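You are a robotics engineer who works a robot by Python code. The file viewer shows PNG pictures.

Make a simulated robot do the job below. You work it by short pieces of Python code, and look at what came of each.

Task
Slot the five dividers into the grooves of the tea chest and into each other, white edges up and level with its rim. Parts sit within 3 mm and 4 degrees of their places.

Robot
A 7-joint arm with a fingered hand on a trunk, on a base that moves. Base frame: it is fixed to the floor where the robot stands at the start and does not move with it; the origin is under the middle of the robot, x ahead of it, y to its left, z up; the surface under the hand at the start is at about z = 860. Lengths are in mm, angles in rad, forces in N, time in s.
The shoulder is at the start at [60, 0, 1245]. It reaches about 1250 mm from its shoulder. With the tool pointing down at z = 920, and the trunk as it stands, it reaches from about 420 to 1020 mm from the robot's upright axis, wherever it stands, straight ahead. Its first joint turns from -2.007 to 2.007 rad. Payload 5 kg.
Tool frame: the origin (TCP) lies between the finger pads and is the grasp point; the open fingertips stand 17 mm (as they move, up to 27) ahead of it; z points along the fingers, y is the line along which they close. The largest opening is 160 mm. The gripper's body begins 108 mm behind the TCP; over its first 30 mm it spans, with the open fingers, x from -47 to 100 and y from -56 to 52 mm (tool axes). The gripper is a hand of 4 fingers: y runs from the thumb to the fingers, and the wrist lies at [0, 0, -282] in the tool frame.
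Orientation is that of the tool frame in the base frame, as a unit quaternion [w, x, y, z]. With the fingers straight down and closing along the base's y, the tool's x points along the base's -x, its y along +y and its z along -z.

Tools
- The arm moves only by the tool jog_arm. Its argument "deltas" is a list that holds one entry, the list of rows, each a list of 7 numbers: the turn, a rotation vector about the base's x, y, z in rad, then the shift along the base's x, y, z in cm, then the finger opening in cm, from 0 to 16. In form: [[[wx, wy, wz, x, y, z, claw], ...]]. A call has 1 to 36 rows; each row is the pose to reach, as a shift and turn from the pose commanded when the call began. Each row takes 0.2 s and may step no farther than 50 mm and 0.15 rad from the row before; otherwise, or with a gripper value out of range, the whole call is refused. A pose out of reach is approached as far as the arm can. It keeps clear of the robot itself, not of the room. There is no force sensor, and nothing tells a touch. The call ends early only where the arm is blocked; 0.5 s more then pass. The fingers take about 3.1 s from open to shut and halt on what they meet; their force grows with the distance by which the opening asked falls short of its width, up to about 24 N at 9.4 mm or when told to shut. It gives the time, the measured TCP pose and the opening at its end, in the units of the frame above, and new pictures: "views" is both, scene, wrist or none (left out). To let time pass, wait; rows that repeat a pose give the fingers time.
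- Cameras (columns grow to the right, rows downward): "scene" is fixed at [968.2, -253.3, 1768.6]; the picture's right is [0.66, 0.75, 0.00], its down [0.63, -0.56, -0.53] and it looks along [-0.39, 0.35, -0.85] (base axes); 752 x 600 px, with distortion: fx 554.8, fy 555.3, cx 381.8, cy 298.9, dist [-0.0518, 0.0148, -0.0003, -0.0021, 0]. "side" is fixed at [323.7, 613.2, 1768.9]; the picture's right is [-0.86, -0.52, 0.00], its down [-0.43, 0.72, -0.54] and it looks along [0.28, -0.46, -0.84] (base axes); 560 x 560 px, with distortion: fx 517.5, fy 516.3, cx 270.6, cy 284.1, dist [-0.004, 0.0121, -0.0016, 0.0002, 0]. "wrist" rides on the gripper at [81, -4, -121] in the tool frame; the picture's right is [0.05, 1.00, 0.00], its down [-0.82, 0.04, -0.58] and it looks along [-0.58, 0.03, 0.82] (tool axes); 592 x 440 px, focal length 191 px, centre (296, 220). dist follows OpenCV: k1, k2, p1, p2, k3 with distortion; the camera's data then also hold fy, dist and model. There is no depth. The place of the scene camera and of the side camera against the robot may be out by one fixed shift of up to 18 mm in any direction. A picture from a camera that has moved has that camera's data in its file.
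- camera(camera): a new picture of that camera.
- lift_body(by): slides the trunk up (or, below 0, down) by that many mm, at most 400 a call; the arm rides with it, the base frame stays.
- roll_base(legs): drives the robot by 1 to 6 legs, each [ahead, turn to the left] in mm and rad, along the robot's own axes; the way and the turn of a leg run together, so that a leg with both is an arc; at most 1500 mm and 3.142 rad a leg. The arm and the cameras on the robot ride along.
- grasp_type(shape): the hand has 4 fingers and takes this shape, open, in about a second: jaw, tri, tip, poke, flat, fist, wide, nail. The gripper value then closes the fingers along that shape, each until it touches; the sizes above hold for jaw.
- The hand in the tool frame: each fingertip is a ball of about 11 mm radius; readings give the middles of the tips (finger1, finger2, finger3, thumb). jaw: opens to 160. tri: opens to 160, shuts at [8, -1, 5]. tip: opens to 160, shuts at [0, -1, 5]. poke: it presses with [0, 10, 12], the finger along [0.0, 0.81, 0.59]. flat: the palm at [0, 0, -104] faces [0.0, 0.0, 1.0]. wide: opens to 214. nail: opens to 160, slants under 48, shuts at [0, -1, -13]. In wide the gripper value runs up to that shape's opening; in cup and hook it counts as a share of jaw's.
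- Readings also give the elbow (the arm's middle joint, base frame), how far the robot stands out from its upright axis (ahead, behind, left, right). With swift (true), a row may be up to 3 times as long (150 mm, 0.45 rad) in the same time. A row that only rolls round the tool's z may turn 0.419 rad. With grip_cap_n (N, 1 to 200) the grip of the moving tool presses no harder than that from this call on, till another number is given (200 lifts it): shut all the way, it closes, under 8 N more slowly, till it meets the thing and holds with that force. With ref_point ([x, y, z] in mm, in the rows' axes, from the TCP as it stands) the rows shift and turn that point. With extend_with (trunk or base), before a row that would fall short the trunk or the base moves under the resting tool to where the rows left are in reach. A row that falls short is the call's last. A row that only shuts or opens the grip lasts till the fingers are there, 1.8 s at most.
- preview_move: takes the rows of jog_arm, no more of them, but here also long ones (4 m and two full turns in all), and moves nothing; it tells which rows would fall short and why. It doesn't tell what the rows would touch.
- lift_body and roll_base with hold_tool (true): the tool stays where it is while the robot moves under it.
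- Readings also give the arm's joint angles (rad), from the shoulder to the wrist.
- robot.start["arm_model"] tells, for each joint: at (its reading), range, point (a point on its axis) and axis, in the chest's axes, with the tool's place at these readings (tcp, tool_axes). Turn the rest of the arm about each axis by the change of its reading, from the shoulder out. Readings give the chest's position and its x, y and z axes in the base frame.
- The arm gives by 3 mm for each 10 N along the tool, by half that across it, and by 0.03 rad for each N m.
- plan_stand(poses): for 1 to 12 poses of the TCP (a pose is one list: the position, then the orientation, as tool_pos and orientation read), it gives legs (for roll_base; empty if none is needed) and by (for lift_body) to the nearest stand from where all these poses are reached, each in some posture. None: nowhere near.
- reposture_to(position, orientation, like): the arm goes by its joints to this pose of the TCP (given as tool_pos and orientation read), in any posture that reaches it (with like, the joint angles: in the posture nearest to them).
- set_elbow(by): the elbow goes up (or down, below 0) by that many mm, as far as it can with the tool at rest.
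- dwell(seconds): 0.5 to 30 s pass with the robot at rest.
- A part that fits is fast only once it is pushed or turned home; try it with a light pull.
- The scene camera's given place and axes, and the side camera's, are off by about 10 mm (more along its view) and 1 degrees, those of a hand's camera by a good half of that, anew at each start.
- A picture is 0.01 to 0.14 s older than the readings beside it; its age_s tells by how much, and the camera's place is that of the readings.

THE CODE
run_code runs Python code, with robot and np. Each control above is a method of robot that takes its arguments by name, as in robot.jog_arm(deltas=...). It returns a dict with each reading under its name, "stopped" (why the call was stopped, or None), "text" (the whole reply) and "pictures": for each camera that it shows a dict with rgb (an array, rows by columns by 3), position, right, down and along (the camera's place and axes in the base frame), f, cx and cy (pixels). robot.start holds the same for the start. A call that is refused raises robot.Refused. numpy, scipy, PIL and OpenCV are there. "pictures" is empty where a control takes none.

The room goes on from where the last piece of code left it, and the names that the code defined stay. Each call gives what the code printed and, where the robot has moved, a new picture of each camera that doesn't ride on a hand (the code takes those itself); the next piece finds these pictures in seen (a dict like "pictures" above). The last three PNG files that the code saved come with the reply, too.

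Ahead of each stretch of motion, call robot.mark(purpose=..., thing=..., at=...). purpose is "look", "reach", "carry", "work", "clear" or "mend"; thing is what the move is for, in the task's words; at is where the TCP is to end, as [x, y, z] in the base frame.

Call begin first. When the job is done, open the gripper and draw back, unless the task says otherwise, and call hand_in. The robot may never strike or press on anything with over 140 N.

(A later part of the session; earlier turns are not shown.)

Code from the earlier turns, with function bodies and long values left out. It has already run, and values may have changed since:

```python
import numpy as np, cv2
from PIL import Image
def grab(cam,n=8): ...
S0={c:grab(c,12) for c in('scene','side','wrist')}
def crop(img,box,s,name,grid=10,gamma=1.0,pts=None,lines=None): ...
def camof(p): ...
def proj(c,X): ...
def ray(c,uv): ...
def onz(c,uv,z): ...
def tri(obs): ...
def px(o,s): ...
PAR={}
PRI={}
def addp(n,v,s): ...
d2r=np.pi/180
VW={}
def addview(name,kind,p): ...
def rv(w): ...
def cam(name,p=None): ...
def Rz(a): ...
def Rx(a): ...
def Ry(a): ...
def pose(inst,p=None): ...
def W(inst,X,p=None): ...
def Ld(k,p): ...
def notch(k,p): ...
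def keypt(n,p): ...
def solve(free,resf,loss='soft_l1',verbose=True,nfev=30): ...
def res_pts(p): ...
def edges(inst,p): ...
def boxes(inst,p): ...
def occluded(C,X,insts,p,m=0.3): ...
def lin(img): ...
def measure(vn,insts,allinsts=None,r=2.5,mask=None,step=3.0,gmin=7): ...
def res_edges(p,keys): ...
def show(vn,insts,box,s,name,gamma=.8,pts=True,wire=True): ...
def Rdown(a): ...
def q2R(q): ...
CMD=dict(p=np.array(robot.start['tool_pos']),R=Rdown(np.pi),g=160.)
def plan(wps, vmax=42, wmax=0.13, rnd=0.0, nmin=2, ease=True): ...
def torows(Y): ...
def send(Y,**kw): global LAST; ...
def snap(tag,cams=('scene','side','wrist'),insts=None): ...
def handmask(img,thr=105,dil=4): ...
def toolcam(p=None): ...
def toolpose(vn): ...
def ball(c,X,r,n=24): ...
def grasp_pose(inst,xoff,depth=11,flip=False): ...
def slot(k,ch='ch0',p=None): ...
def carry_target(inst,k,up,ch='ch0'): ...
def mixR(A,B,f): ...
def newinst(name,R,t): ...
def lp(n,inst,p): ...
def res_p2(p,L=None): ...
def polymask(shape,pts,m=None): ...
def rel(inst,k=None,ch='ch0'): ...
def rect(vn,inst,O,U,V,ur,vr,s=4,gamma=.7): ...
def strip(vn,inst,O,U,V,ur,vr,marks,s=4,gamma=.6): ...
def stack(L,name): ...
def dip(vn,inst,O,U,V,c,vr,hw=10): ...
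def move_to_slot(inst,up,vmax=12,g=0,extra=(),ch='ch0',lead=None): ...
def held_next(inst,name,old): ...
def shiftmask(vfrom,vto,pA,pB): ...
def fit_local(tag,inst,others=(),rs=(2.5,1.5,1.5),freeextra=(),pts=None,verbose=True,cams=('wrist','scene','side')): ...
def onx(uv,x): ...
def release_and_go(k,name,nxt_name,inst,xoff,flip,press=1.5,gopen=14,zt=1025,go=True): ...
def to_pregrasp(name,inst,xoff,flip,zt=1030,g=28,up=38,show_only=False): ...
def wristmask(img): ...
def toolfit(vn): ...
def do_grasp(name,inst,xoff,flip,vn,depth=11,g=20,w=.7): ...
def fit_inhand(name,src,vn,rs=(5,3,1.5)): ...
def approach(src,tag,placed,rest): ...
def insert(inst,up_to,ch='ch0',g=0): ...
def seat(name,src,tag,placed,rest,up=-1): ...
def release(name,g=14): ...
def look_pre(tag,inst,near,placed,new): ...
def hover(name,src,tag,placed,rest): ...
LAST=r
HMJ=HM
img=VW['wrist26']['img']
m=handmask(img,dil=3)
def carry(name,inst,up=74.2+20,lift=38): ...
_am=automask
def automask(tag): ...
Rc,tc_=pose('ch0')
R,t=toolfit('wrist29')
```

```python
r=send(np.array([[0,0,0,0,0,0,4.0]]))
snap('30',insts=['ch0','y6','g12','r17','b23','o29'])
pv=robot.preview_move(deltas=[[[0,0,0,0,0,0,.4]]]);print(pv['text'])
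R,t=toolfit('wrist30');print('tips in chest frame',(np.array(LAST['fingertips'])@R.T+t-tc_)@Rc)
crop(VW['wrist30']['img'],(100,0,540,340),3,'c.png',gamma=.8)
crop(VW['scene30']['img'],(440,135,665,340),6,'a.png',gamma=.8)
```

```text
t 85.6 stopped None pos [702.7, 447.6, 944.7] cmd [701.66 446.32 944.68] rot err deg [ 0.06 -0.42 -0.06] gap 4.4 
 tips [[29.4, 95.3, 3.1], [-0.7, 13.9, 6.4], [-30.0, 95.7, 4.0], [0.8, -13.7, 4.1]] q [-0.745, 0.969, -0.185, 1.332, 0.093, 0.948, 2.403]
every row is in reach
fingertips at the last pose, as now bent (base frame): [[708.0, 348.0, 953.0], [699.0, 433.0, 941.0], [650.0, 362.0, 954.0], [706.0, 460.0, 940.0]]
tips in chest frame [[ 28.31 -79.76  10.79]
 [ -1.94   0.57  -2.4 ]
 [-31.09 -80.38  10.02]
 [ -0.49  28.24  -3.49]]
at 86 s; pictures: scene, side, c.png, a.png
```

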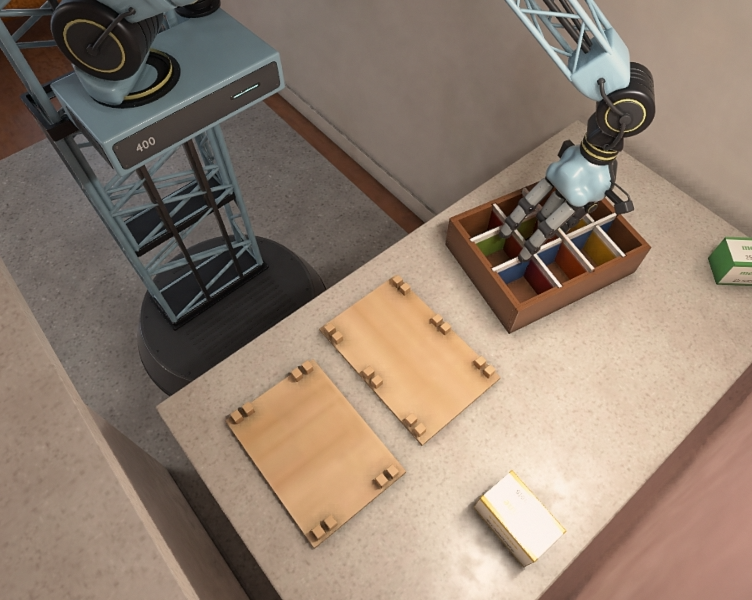

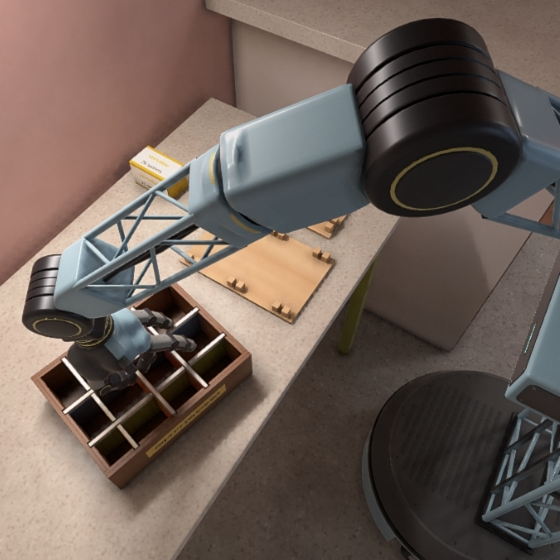

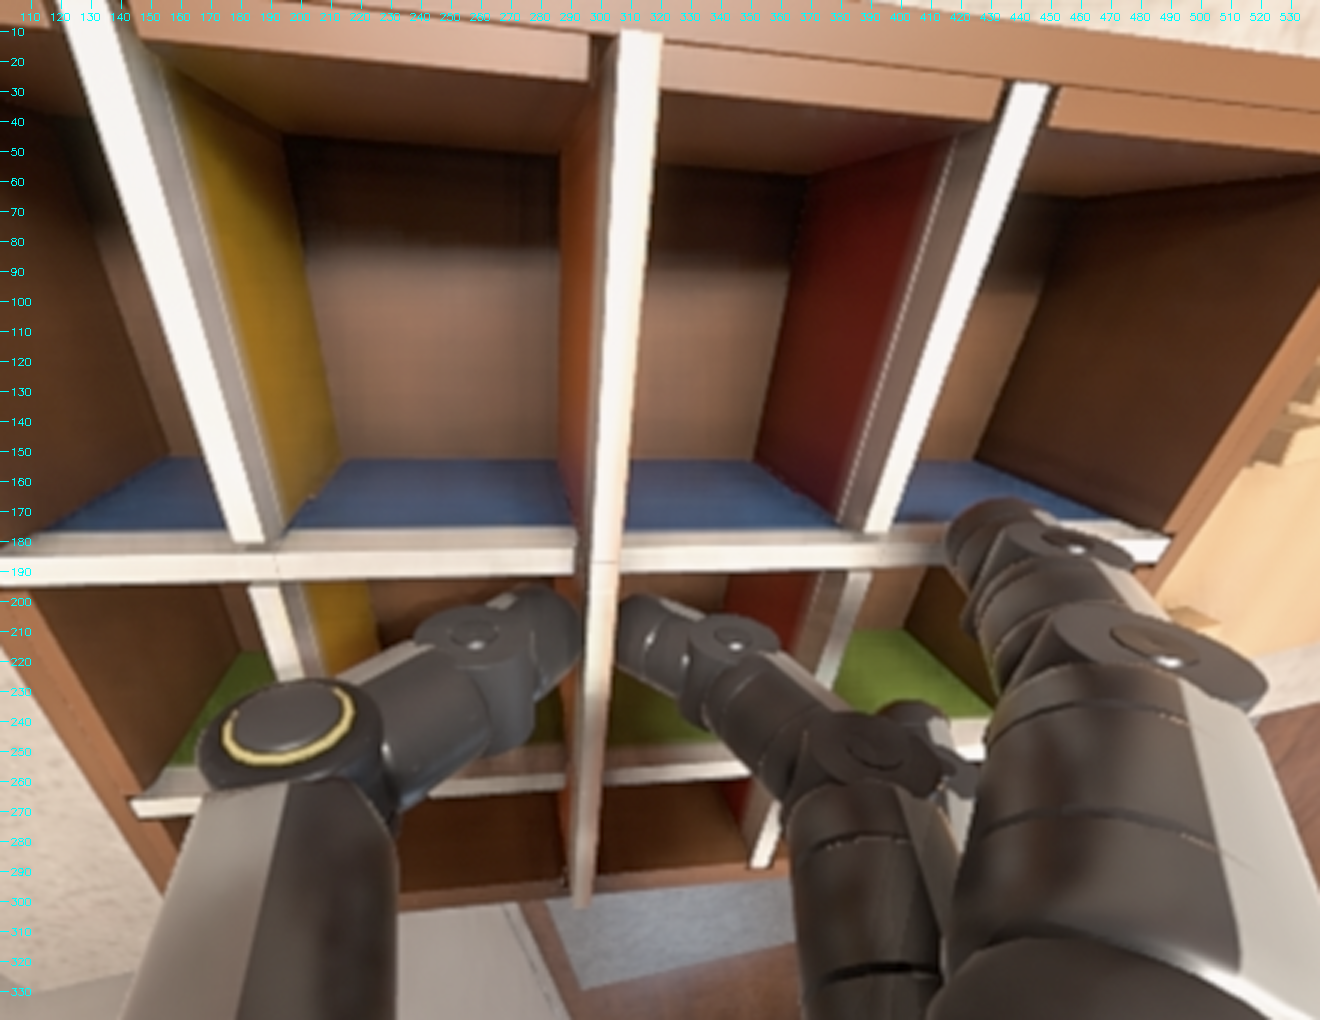

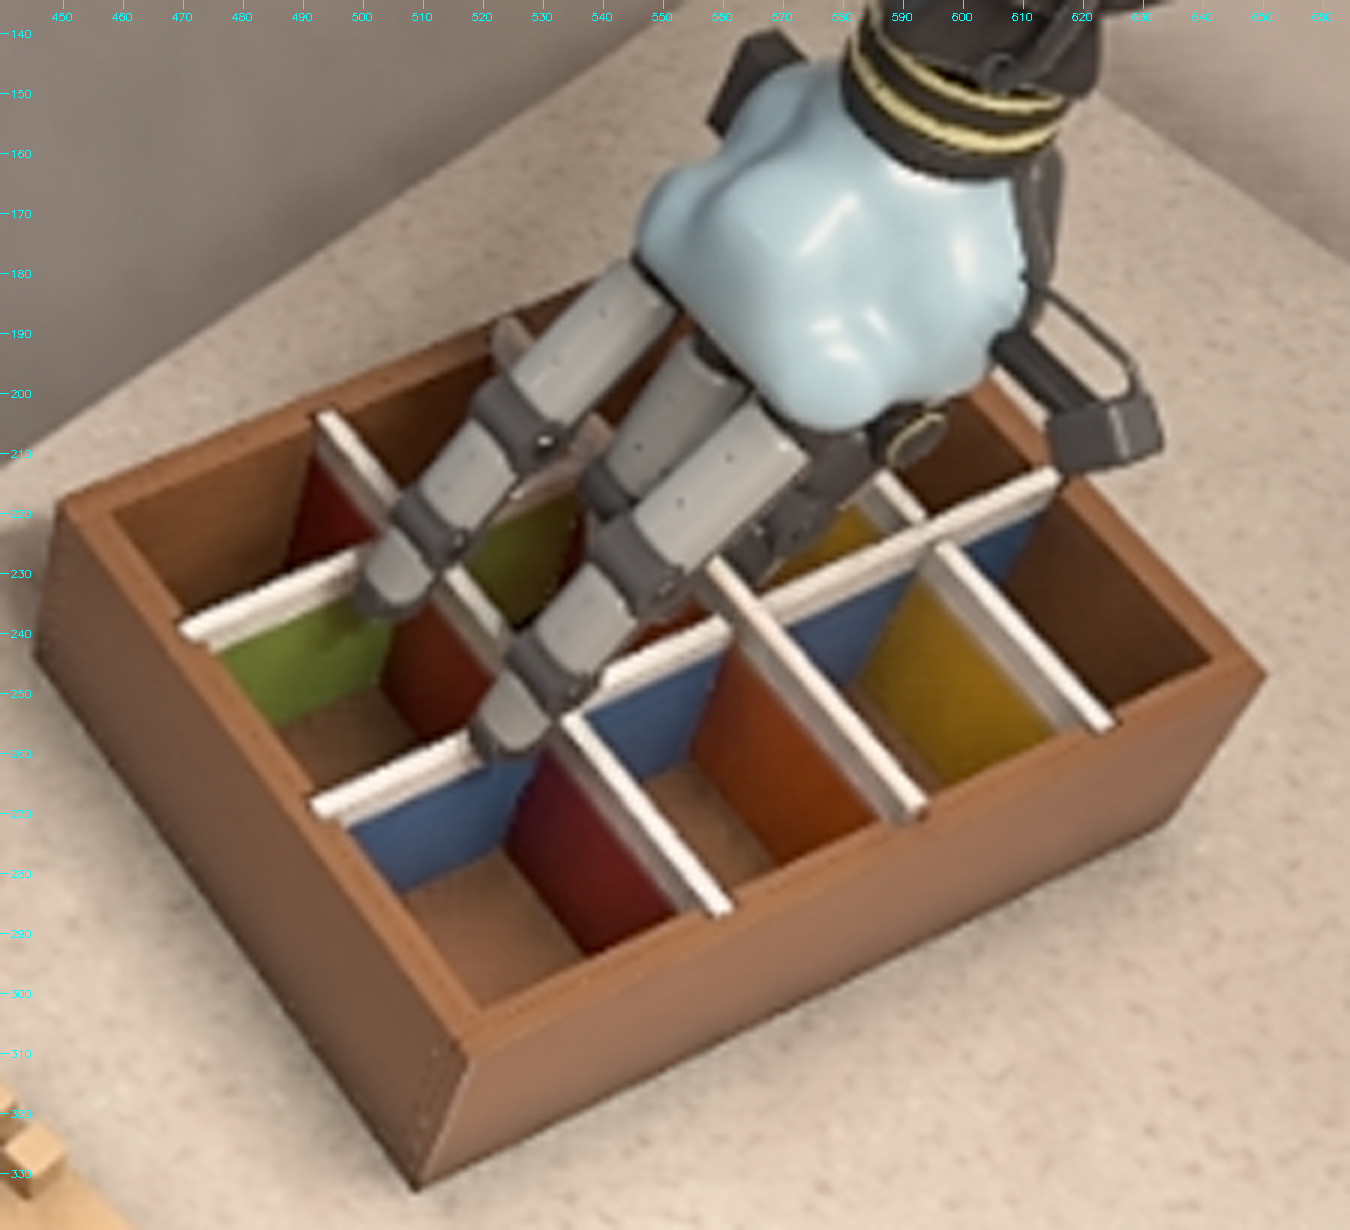

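```python
ax=Rc[:,0];piv=CMD['R']@np.array([0,0,5.])
Y=[]
for f,dz in((.25,1.5),(.55,4.5),(.85,8),(1,10.3)):
    w_=ax*(-7*d2r)*f;Y.append(np.r_[w_,piv-rv(w_)@piv-[0,0,dz],4.0])
Y=np.array(Y);print(robot.preview_move(deltas=[torows(Y)])['text'])
robot.mark(purpose='carry',thing='orange divider',at=[float(x) for x in CMD['p']+Y[-1,3:6]])
r=send(Y)
newinst('o31',*slot('o'))
snap('31',insts=['ch0','y6','g12','r17','b23','o31'])
R,t=toolfit('wrist31');print('tips in chest frame',(np.array(LAST['fingertips'])@R.T+t-tc_)@Rc)
show('wrist31',['o31','ch0'],(100,0,540,340),3,'c.png',gamma=.8,pts=False)
crop(VW['scene31']['img'],(440,135,665,340),6,'a.png',gamma=.8)
```

```text
every row is in reach
fingertips at the last pose, as now bent (base frame): [[709.0, 350.0, 954.0], [699.0, 433.0, 933.0], [650.0, 364.0, 955.0], [706.0, 460.0, 928.0]]
t 86.9 stopped None pos [702.9, 448.5, 934.2] cmd [701.81 446.9  934.27] rot err deg [ 0.16  0.14 -0.18] gap 3.4 
 tips [[29.4, 95.3, 3.1], [0.4, 13.1, 5.7], [-30.0, 95.7, 4.0], [-0.7, -12.4, 3.7]] q [-0.778, 1.045, -0.22, 1.211, 0.054, 1.094, 2.445]
tips in chest frame [[ 29.49 -77.79  12.68]
 [  0.35   1.39  -9.34]
 [-29.91 -78.35  12.45]
 [ -0.77  26.63 -13.52]]
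at 87 s; pictures: scene, side, c.png, a.png
```

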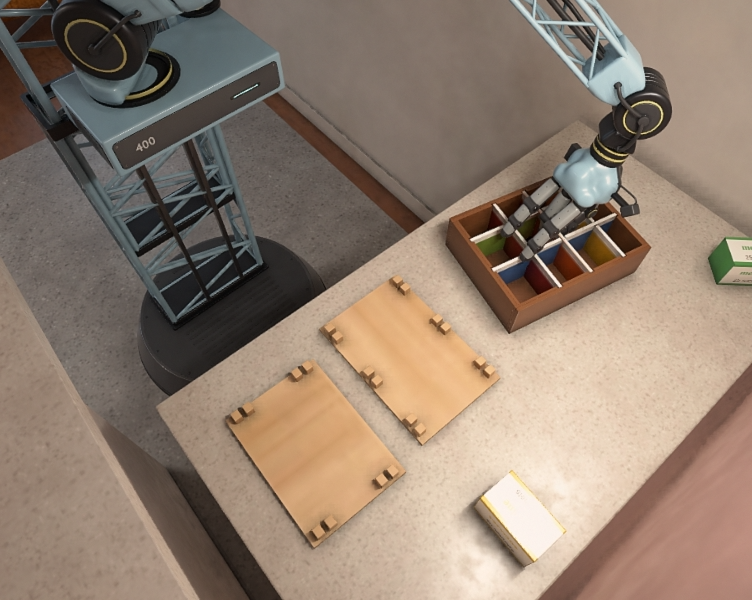

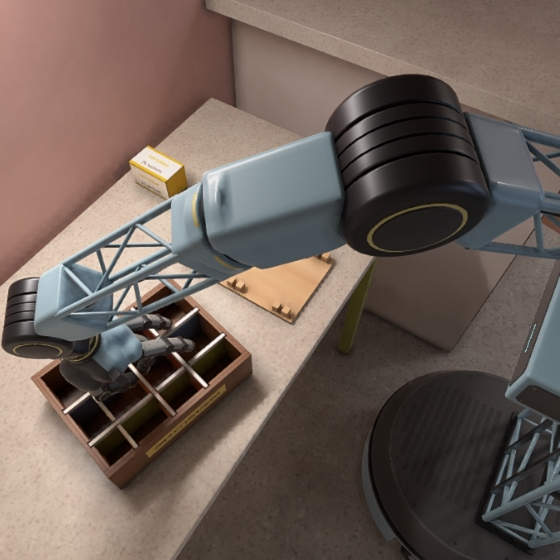

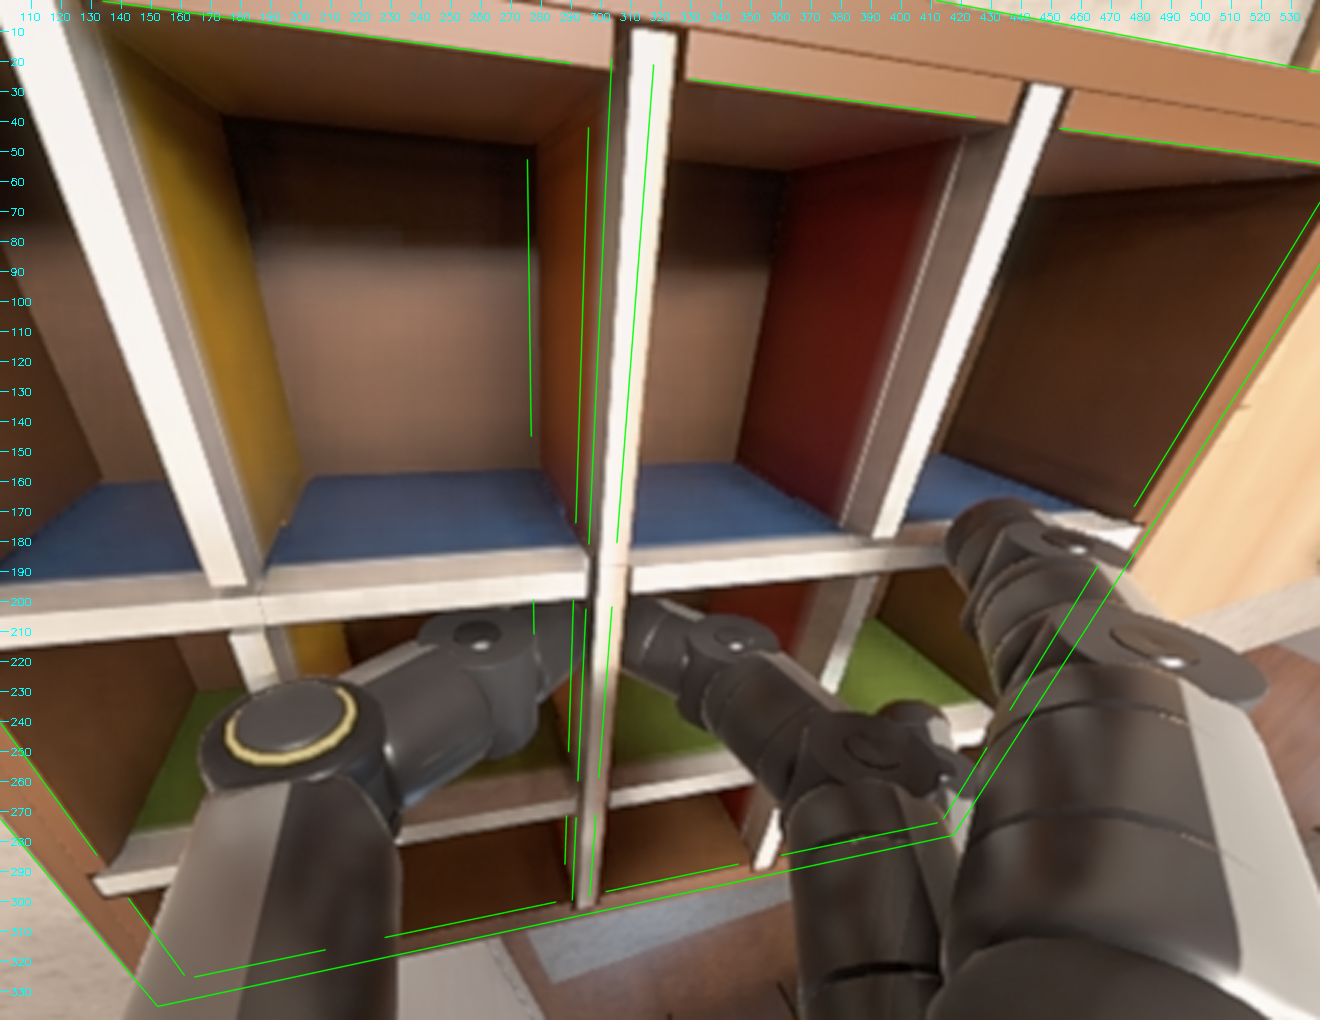

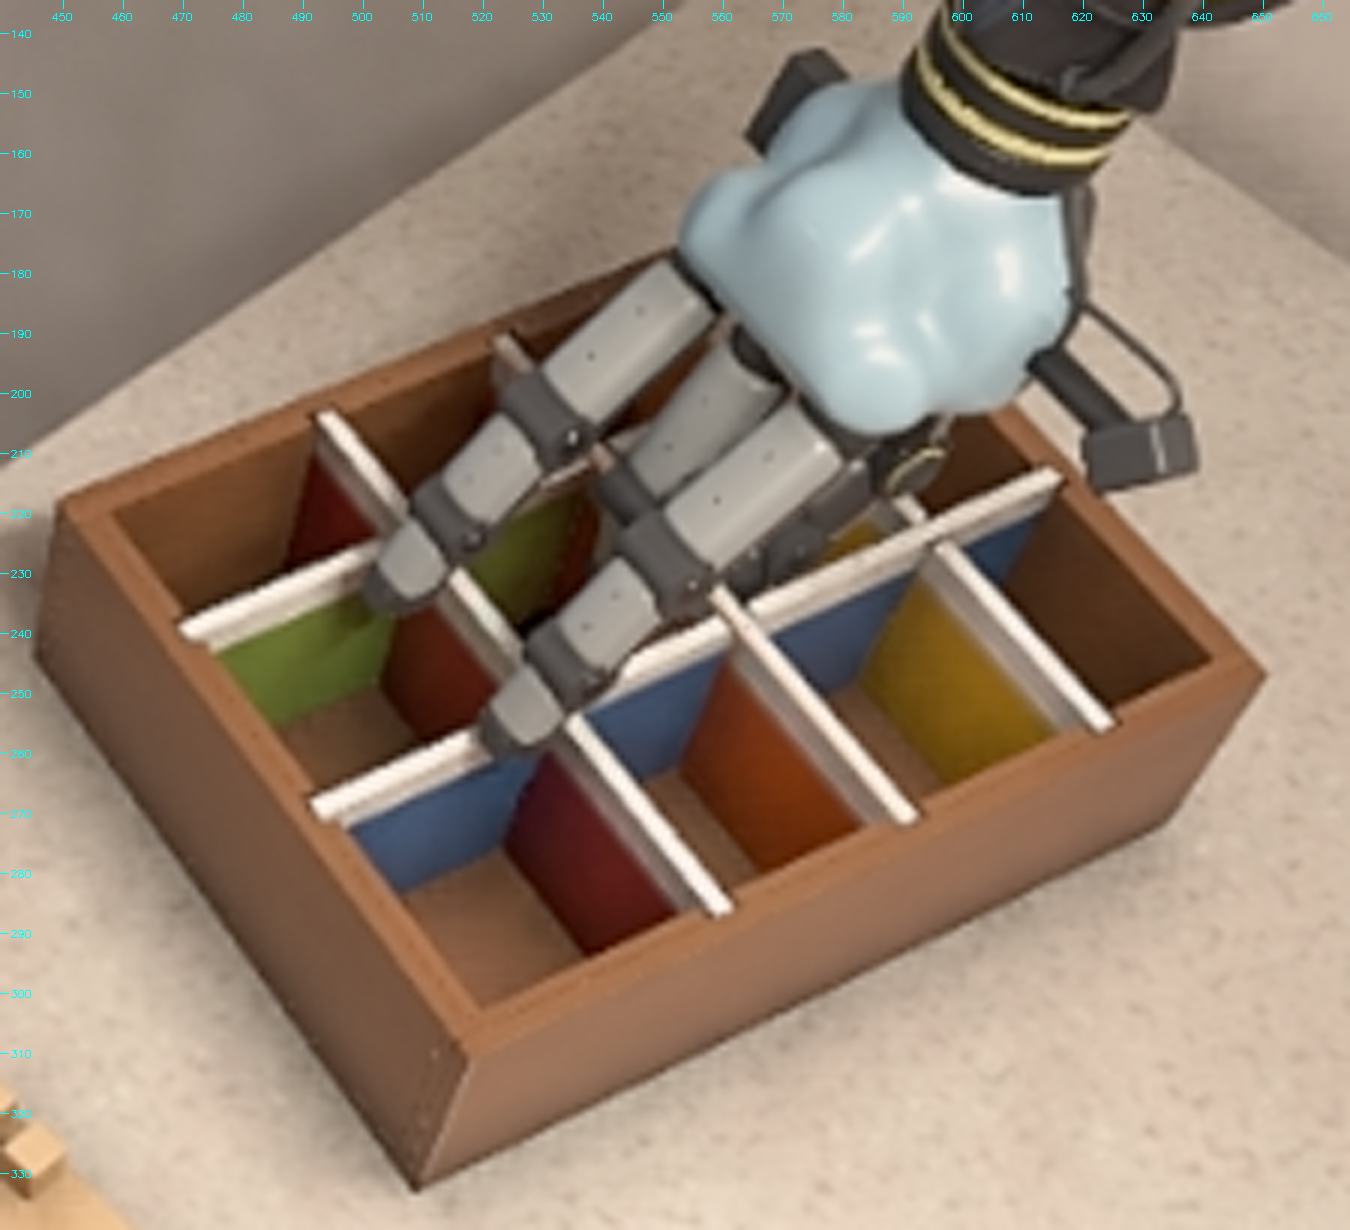

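```python
release('orange divider',g=18)
p0=CMD['p'].copy();R0=CMD['R'].copy();Rn=Rdown(PAR['ch0'][2])
r=send(plan([(p0+[0,0,45],R0,30),(p0+[0,-20,125],mixR(R0,Rn,.8),75)],vmax=32,rnd=.7))
for k in 'ygrbo': newinst(k+'32',*slot(k));PRI[k+'32']=(PRI[k+'32'][0],np.array([1,1,10,.01,.01,.05]))
FIN=[k+'32' for k in 'ygrbo']
snap('32',insts=['ch0']+FIN)
crop(VW['wrist32']['img'],(120,20,480,300),3.8,'c.png',gamma=.8)
```

```text
t 88.0 stopped None pos [703.1, 448.2, 933.7] cmd [701.81 446.9  934.27] rot err deg [ 0.16  0.14 -0.18] gap 19.3 
 tips [[29.9, 123.7, -14.1], [0.2, 19.1, 6.1], [-29.9, 123.7, -13.9], [-0.1, -21.3, 4.5]] q [-0.778, 1.047, -0.222, 1.213, 0.054, 1.094, 2.445]
t 89.7 stopped None pos [702.8, 428.8, 1060.2] cmd [ 701.81  426.9  1059.27] rot err deg [-0.17  0.17 -0.05] gap 57.2 
 tips [[29.9, 123.8, -14.8], [0.3, 40.3, 5.6], [-30.3, 123.7, -15.0], [-0.4, -41.2, 3.6]] q [-0.707, 0.782, -0.173, 1.408, 0.106, 1.0, 2.349]
at 90 s; pictures: scene, side, c.png
```

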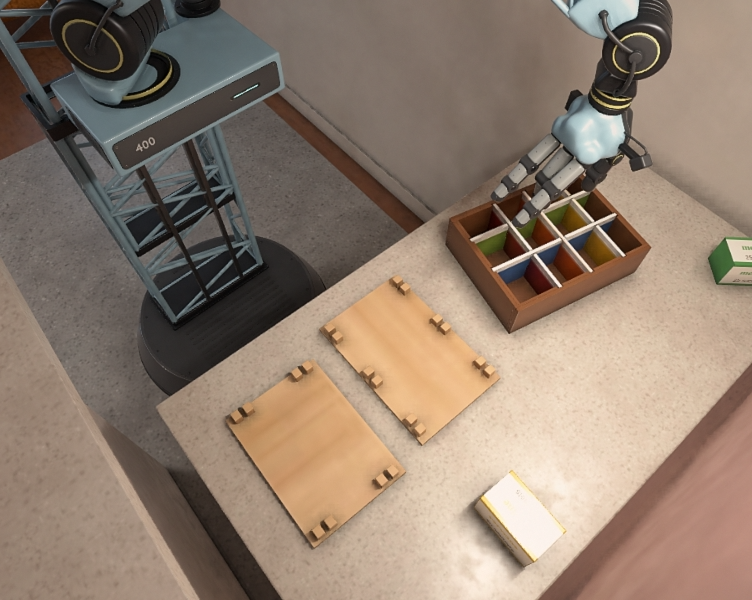

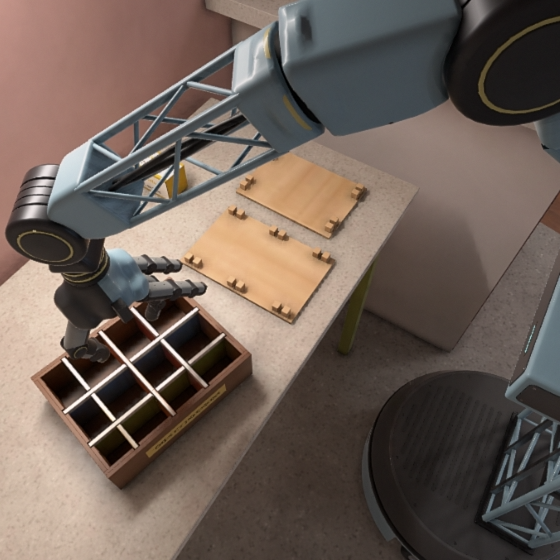

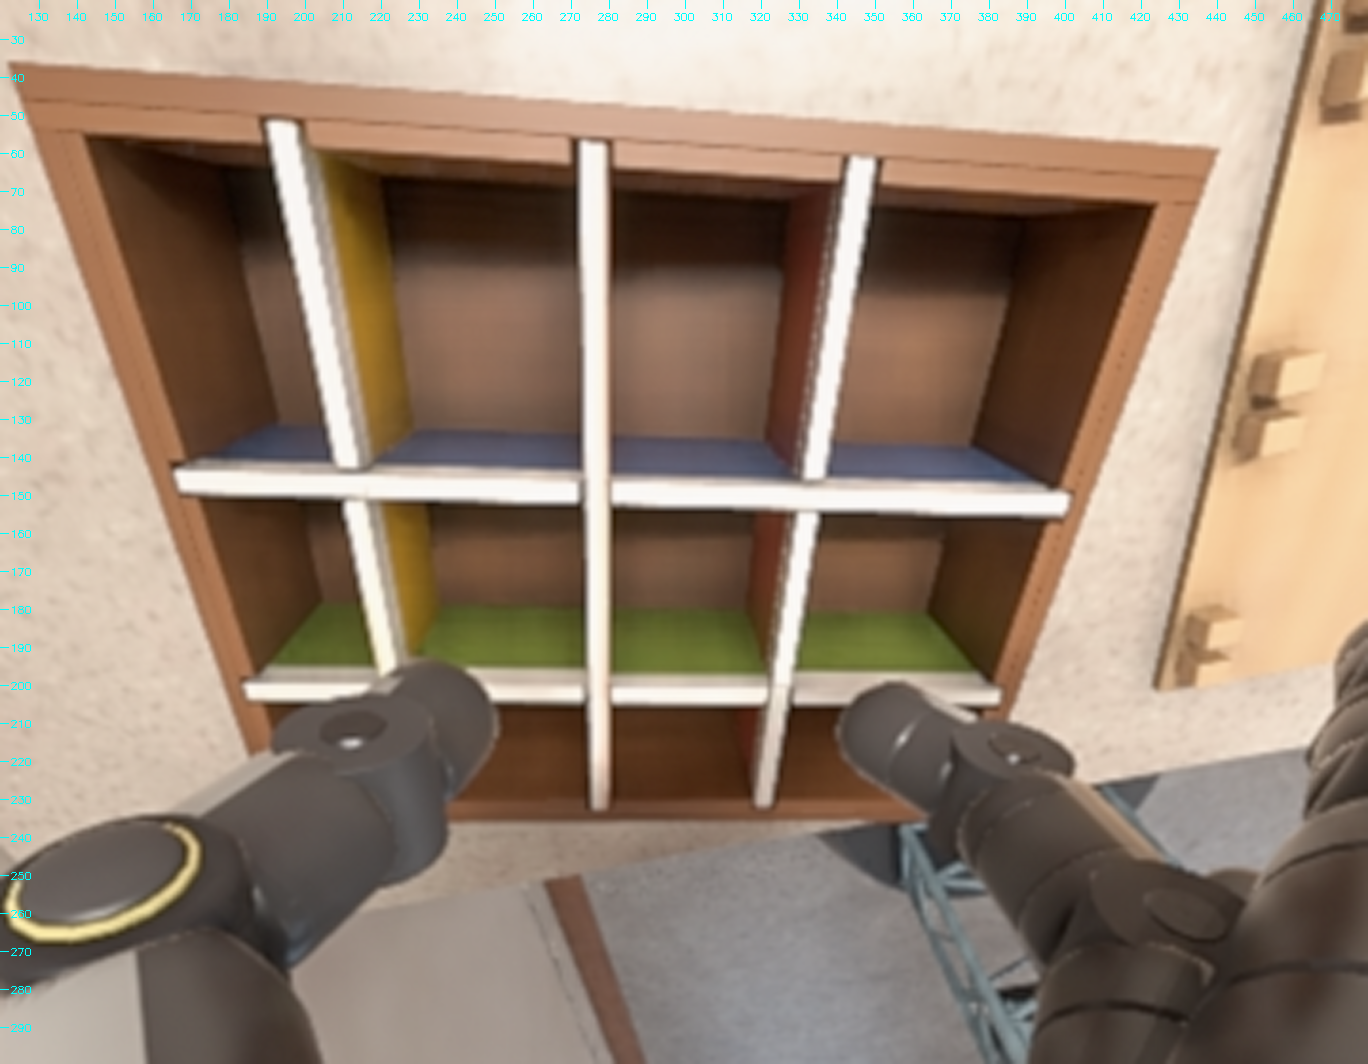

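```python
m=handmask(VW['wrist32']['img'],thr=125,dil=3);m[:185]=0;m[240:]=1
automask('32');VW['wrist32']['mask']=m
def final_fit(tag,cams):
    for r_ in(2,1.5,1.5):
        ks=[]
        for k in cams: measure(k+tag,FIN+['ch0'],allinsts=FIN+['ch0'],r=r_);ks+=[(k+tag,i) for i in FIN+['ch0']]
        solve(FIN+(['v_wrist'+tag] if 'wrist' in cams else []),lambda p:res_edges(p,ks),verbose=False,nfev=8)
    for i in FIN: rel(i)
final_fit('32',('wrist','scene','side'))
show('wrist32',FIN+['ch0'],(120,20,480,300),3.8,'c.png',gamma=.8,pts=False)
```

```text
y32 top centre in slot axes [ 0.   -0.57 -0.05] rot xyz deg [ 0.08 -0.02 -0.1 ]
  end -1 top [ 0.   -0.38 -0.09] bottom [  0.03  -0.27 -74.27]
  end 1 top [ 0.   -0.76 -0.01] bottom [  0.03  -0.66 -74.19]
g32 top centre in slot axes [ 0.01 -0.35  0.81] rot xyz deg [0.03 0.08 0.11]
  end -1 top [ 0.01 -0.61  1.  ] bottom [ -0.09  -0.57 -73.17]
  end 1 top [ 0.01 -0.09  0.63] bottom [ -0.09  -0.05 -73.55]
r32 top centre in slot axes [0.01 0.79 0.6 ] rot xyz deg [-0.51  0.21 -0.15]
  end -1 top [0.01 1.07 0.98] bottom [ -0.26   0.41 -73.19]
  end 1 top [0.01 0.51 0.21] bottom [ -0.26  -0.14 -73.96]
b32 top centre in slot axes [-0.01  0.17  1.54] rot xyz deg [0.28 0.06 0.17]
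  end -1 top [-0.01 -0.25  1.68] bottom [ -0.08   0.12 -72.5 ]
  end 1 top [-0.01  0.59  1.41] bottom [ -0.08   0.96 -72.77]
o32 top centre in slot axes [-0.   -0.67 -0.23] rot xyz deg [ 0.01 -0.08 -0.01]
  end -1 top [-0.   -0.65 -0.38] bottom [  0.1   -0.64 -74.55]
  end 1 top [-0.   -0.69 -0.08] bottom [  0.1   -0.68 -74.26]
at 90 s; pictures: c.png
```

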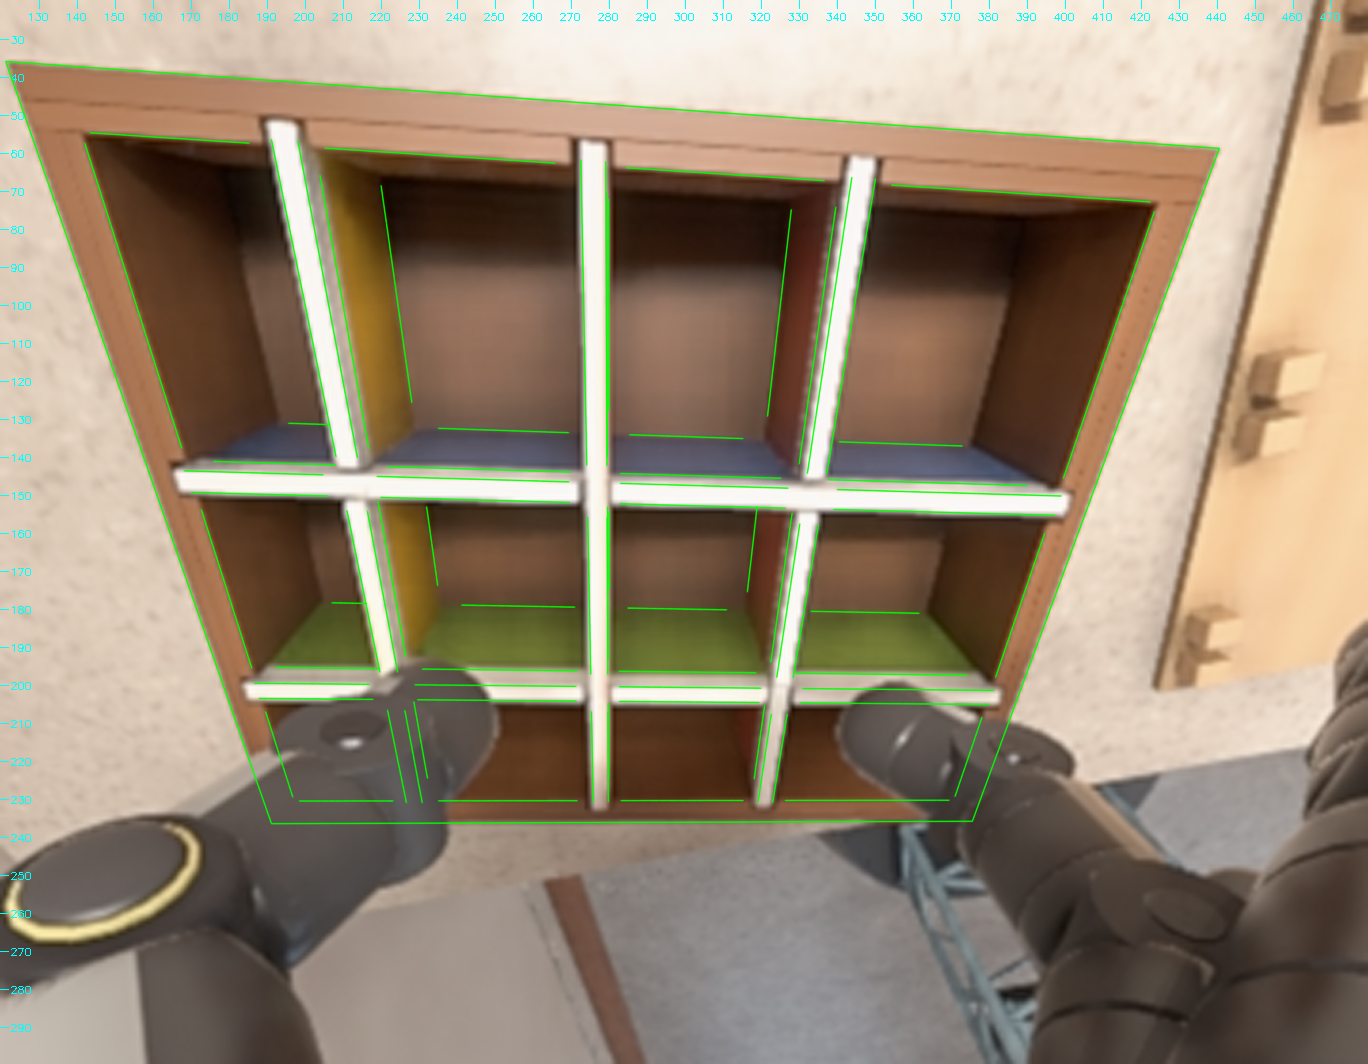

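```python
dest=np.array([590,170,1120.])
robot.mark(purpose='clear',thing='tea chest',at=[float(x) for x in dest])
Y=plan([(dest,Rdown(25*d2r),160)],vmax=40);Y[:,6]=np.minimum(160,CMD['g']+10*np.arange(1,len(Y)+1));Y[-1,6]=160
print(robot.preview_move(deltas=[torows(Y)])['text'])
r=send(Y)
snap('33',cams=('scene','side'),insts=['ch0']+FIN)
final_fit('33',('scene','side'))
show('scene33',['ch0'],(440,150,665,340),6,'a.png',pts=False)
show('side33',['ch0'],(20,265,265,500),5,'b.png',pts=False)
d=cv2.absdiff(VW['scene33']['img'],S0['scene']['rgb']).max(2);Image.fromarray(np.clip(d*3.,0,255).astype(np.uint8)).save('c.png')
```

```text
every row is in reach
fingertips at the last pose, as now bent (base frame): [[671.0, 71.0, 1136.0], [611.0, 128.0, 1115.0], [616.0, 45.0, 1136.0], [570.0, 215.0, 1117.0]]
t 92.4 stopped None pos [590.0, 170.1, 1119.8] cmd [ 590.  170. 1120.] rot err deg [-0.06 -0.25 -0.04] gap 128.0 
 tips [[29.9, 123.8, -14.8], [-0.1, 78.2, 7.0], [-30.3, 123.7, -15.0], [0.5, -78.7, 4.1]] q [-0.36, 0.333, -0.058, 2.039, 0.026, 0.766, 1.421]
y32 top centre in slot axes [ 0.   -0.56 -0.32] rot xyz deg [ 0.13  0.19 -0.1 ]
  end -1 top [ 0.   -0.37  0.02] bottom [ -0.24  -0.2  -74.15]
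  end 1 top [-0.   -0.75 -0.67] bottom [ -0.24  -0.59 -74.84]
g32 top centre in slot axes [ 0.   -0.28  0.9 ] rot xyz deg [0.16 0.05 0.09]
  end -1 top [ 0.   -0.5   1.03] bottom [ -0.07  -0.29 -73.15]
  end 1 top [ 0.   -0.07  0.77] bottom [ -0.07   0.13 -73.4 ]
r32 top centre in slot axes [0.   0.75 0.71] rot xyz deg [-0.35  0.13 -0.11]
  end -1 top [0.01 0.95 0.96] bottom [ -0.17   0.5  -73.22]
  end 1 top [0.   0.55 0.46] bottom [ -0.17   0.1  -73.71]
b32 top centre in slot axes [-0.    0.31  1.32] rot xyz deg [ 0.6  -0.01  0.13]
  end -1 top [-0.   -0.01  1.3 ] bottom [  0.01   0.77 -72.87]
  end 1 top [-0.    0.63  1.34] bottom [  0.     1.41 -72.83]
o32 top centre in slot axes [ 0.   -0.81 -0.14] rot xyz deg [ 0.03 -0.17 -0.04]
  end -1 top [ 0.   -0.74 -0.47] bottom [  0.23  -0.7  -74.64]
  end 1 top [ 0.   -0.88  0.18] bottom [  0.23  -0.83 -73.99]
at 93 s; pictures: scene, side, a.png, b.png, c.png
```

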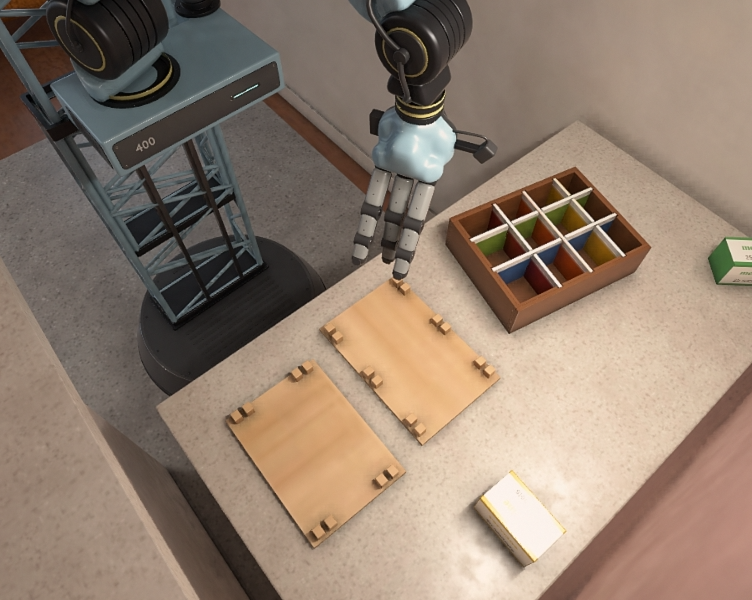

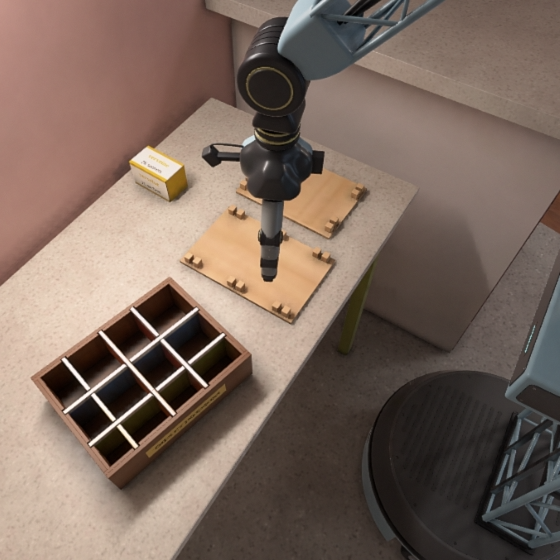

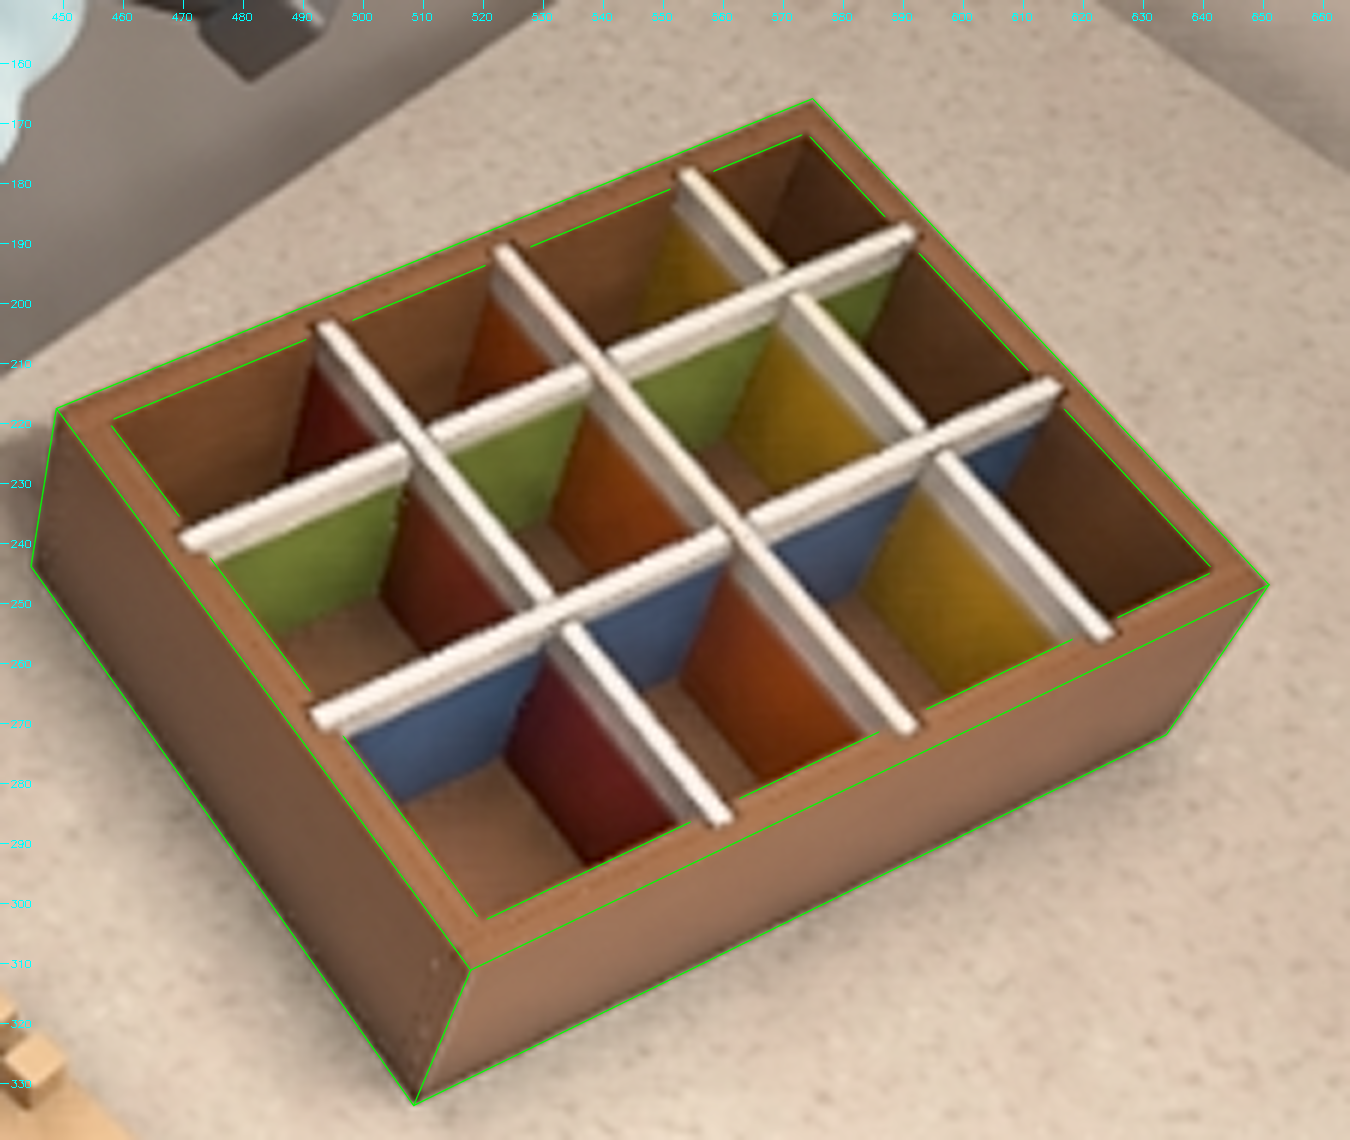

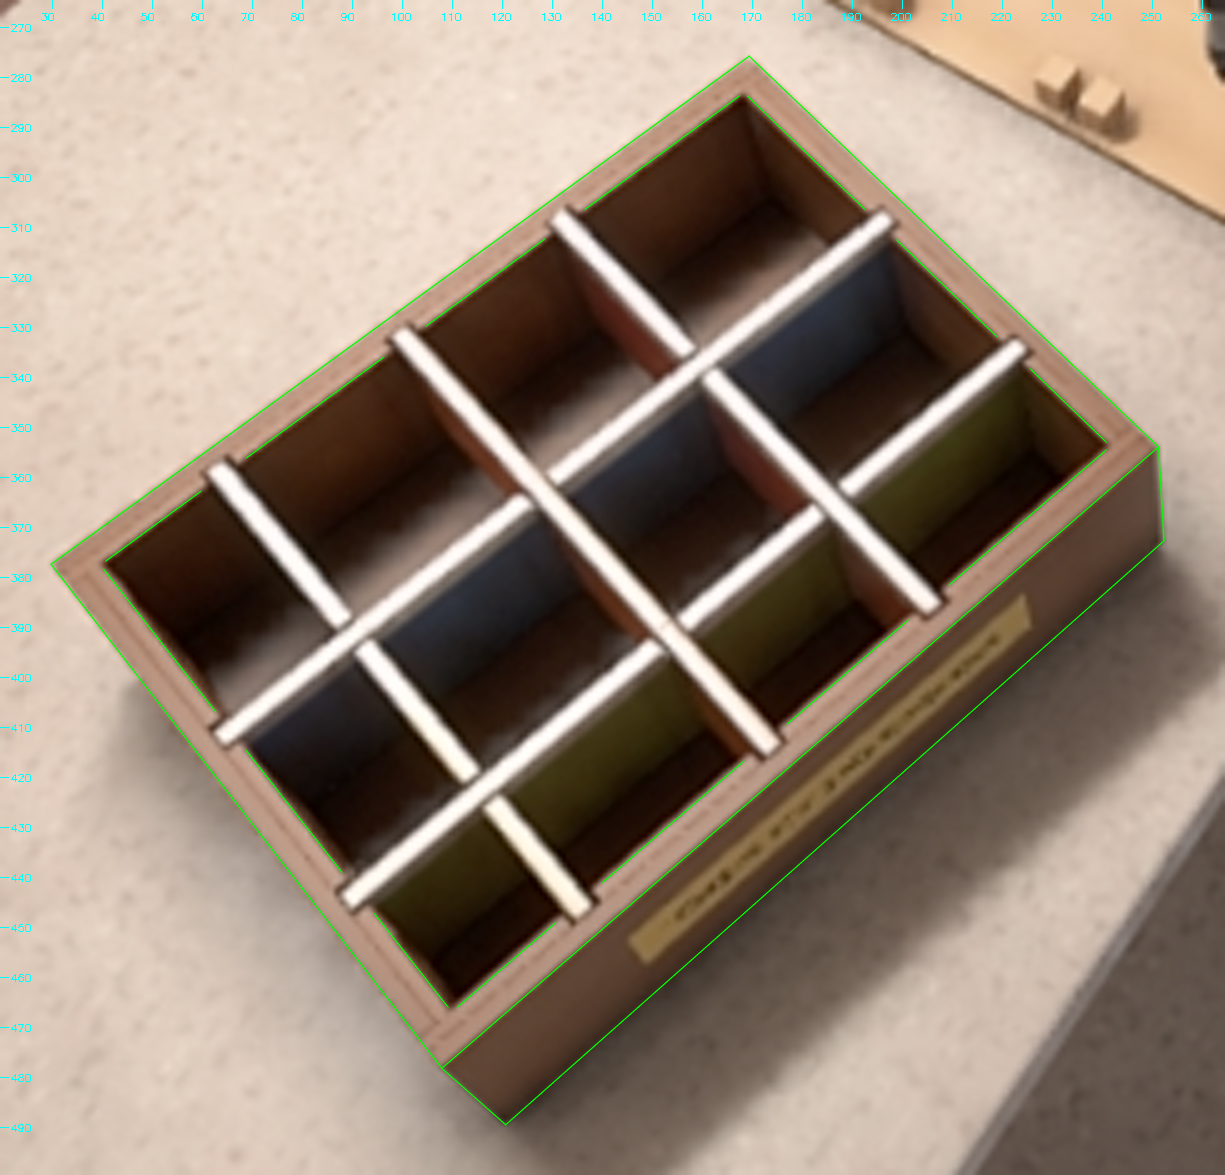

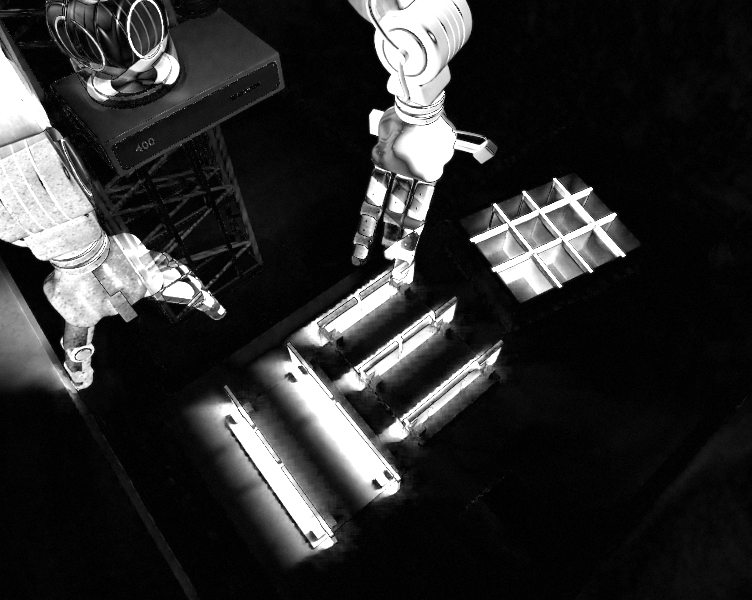

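Request:
hand_in()

```text
Handed in.
```

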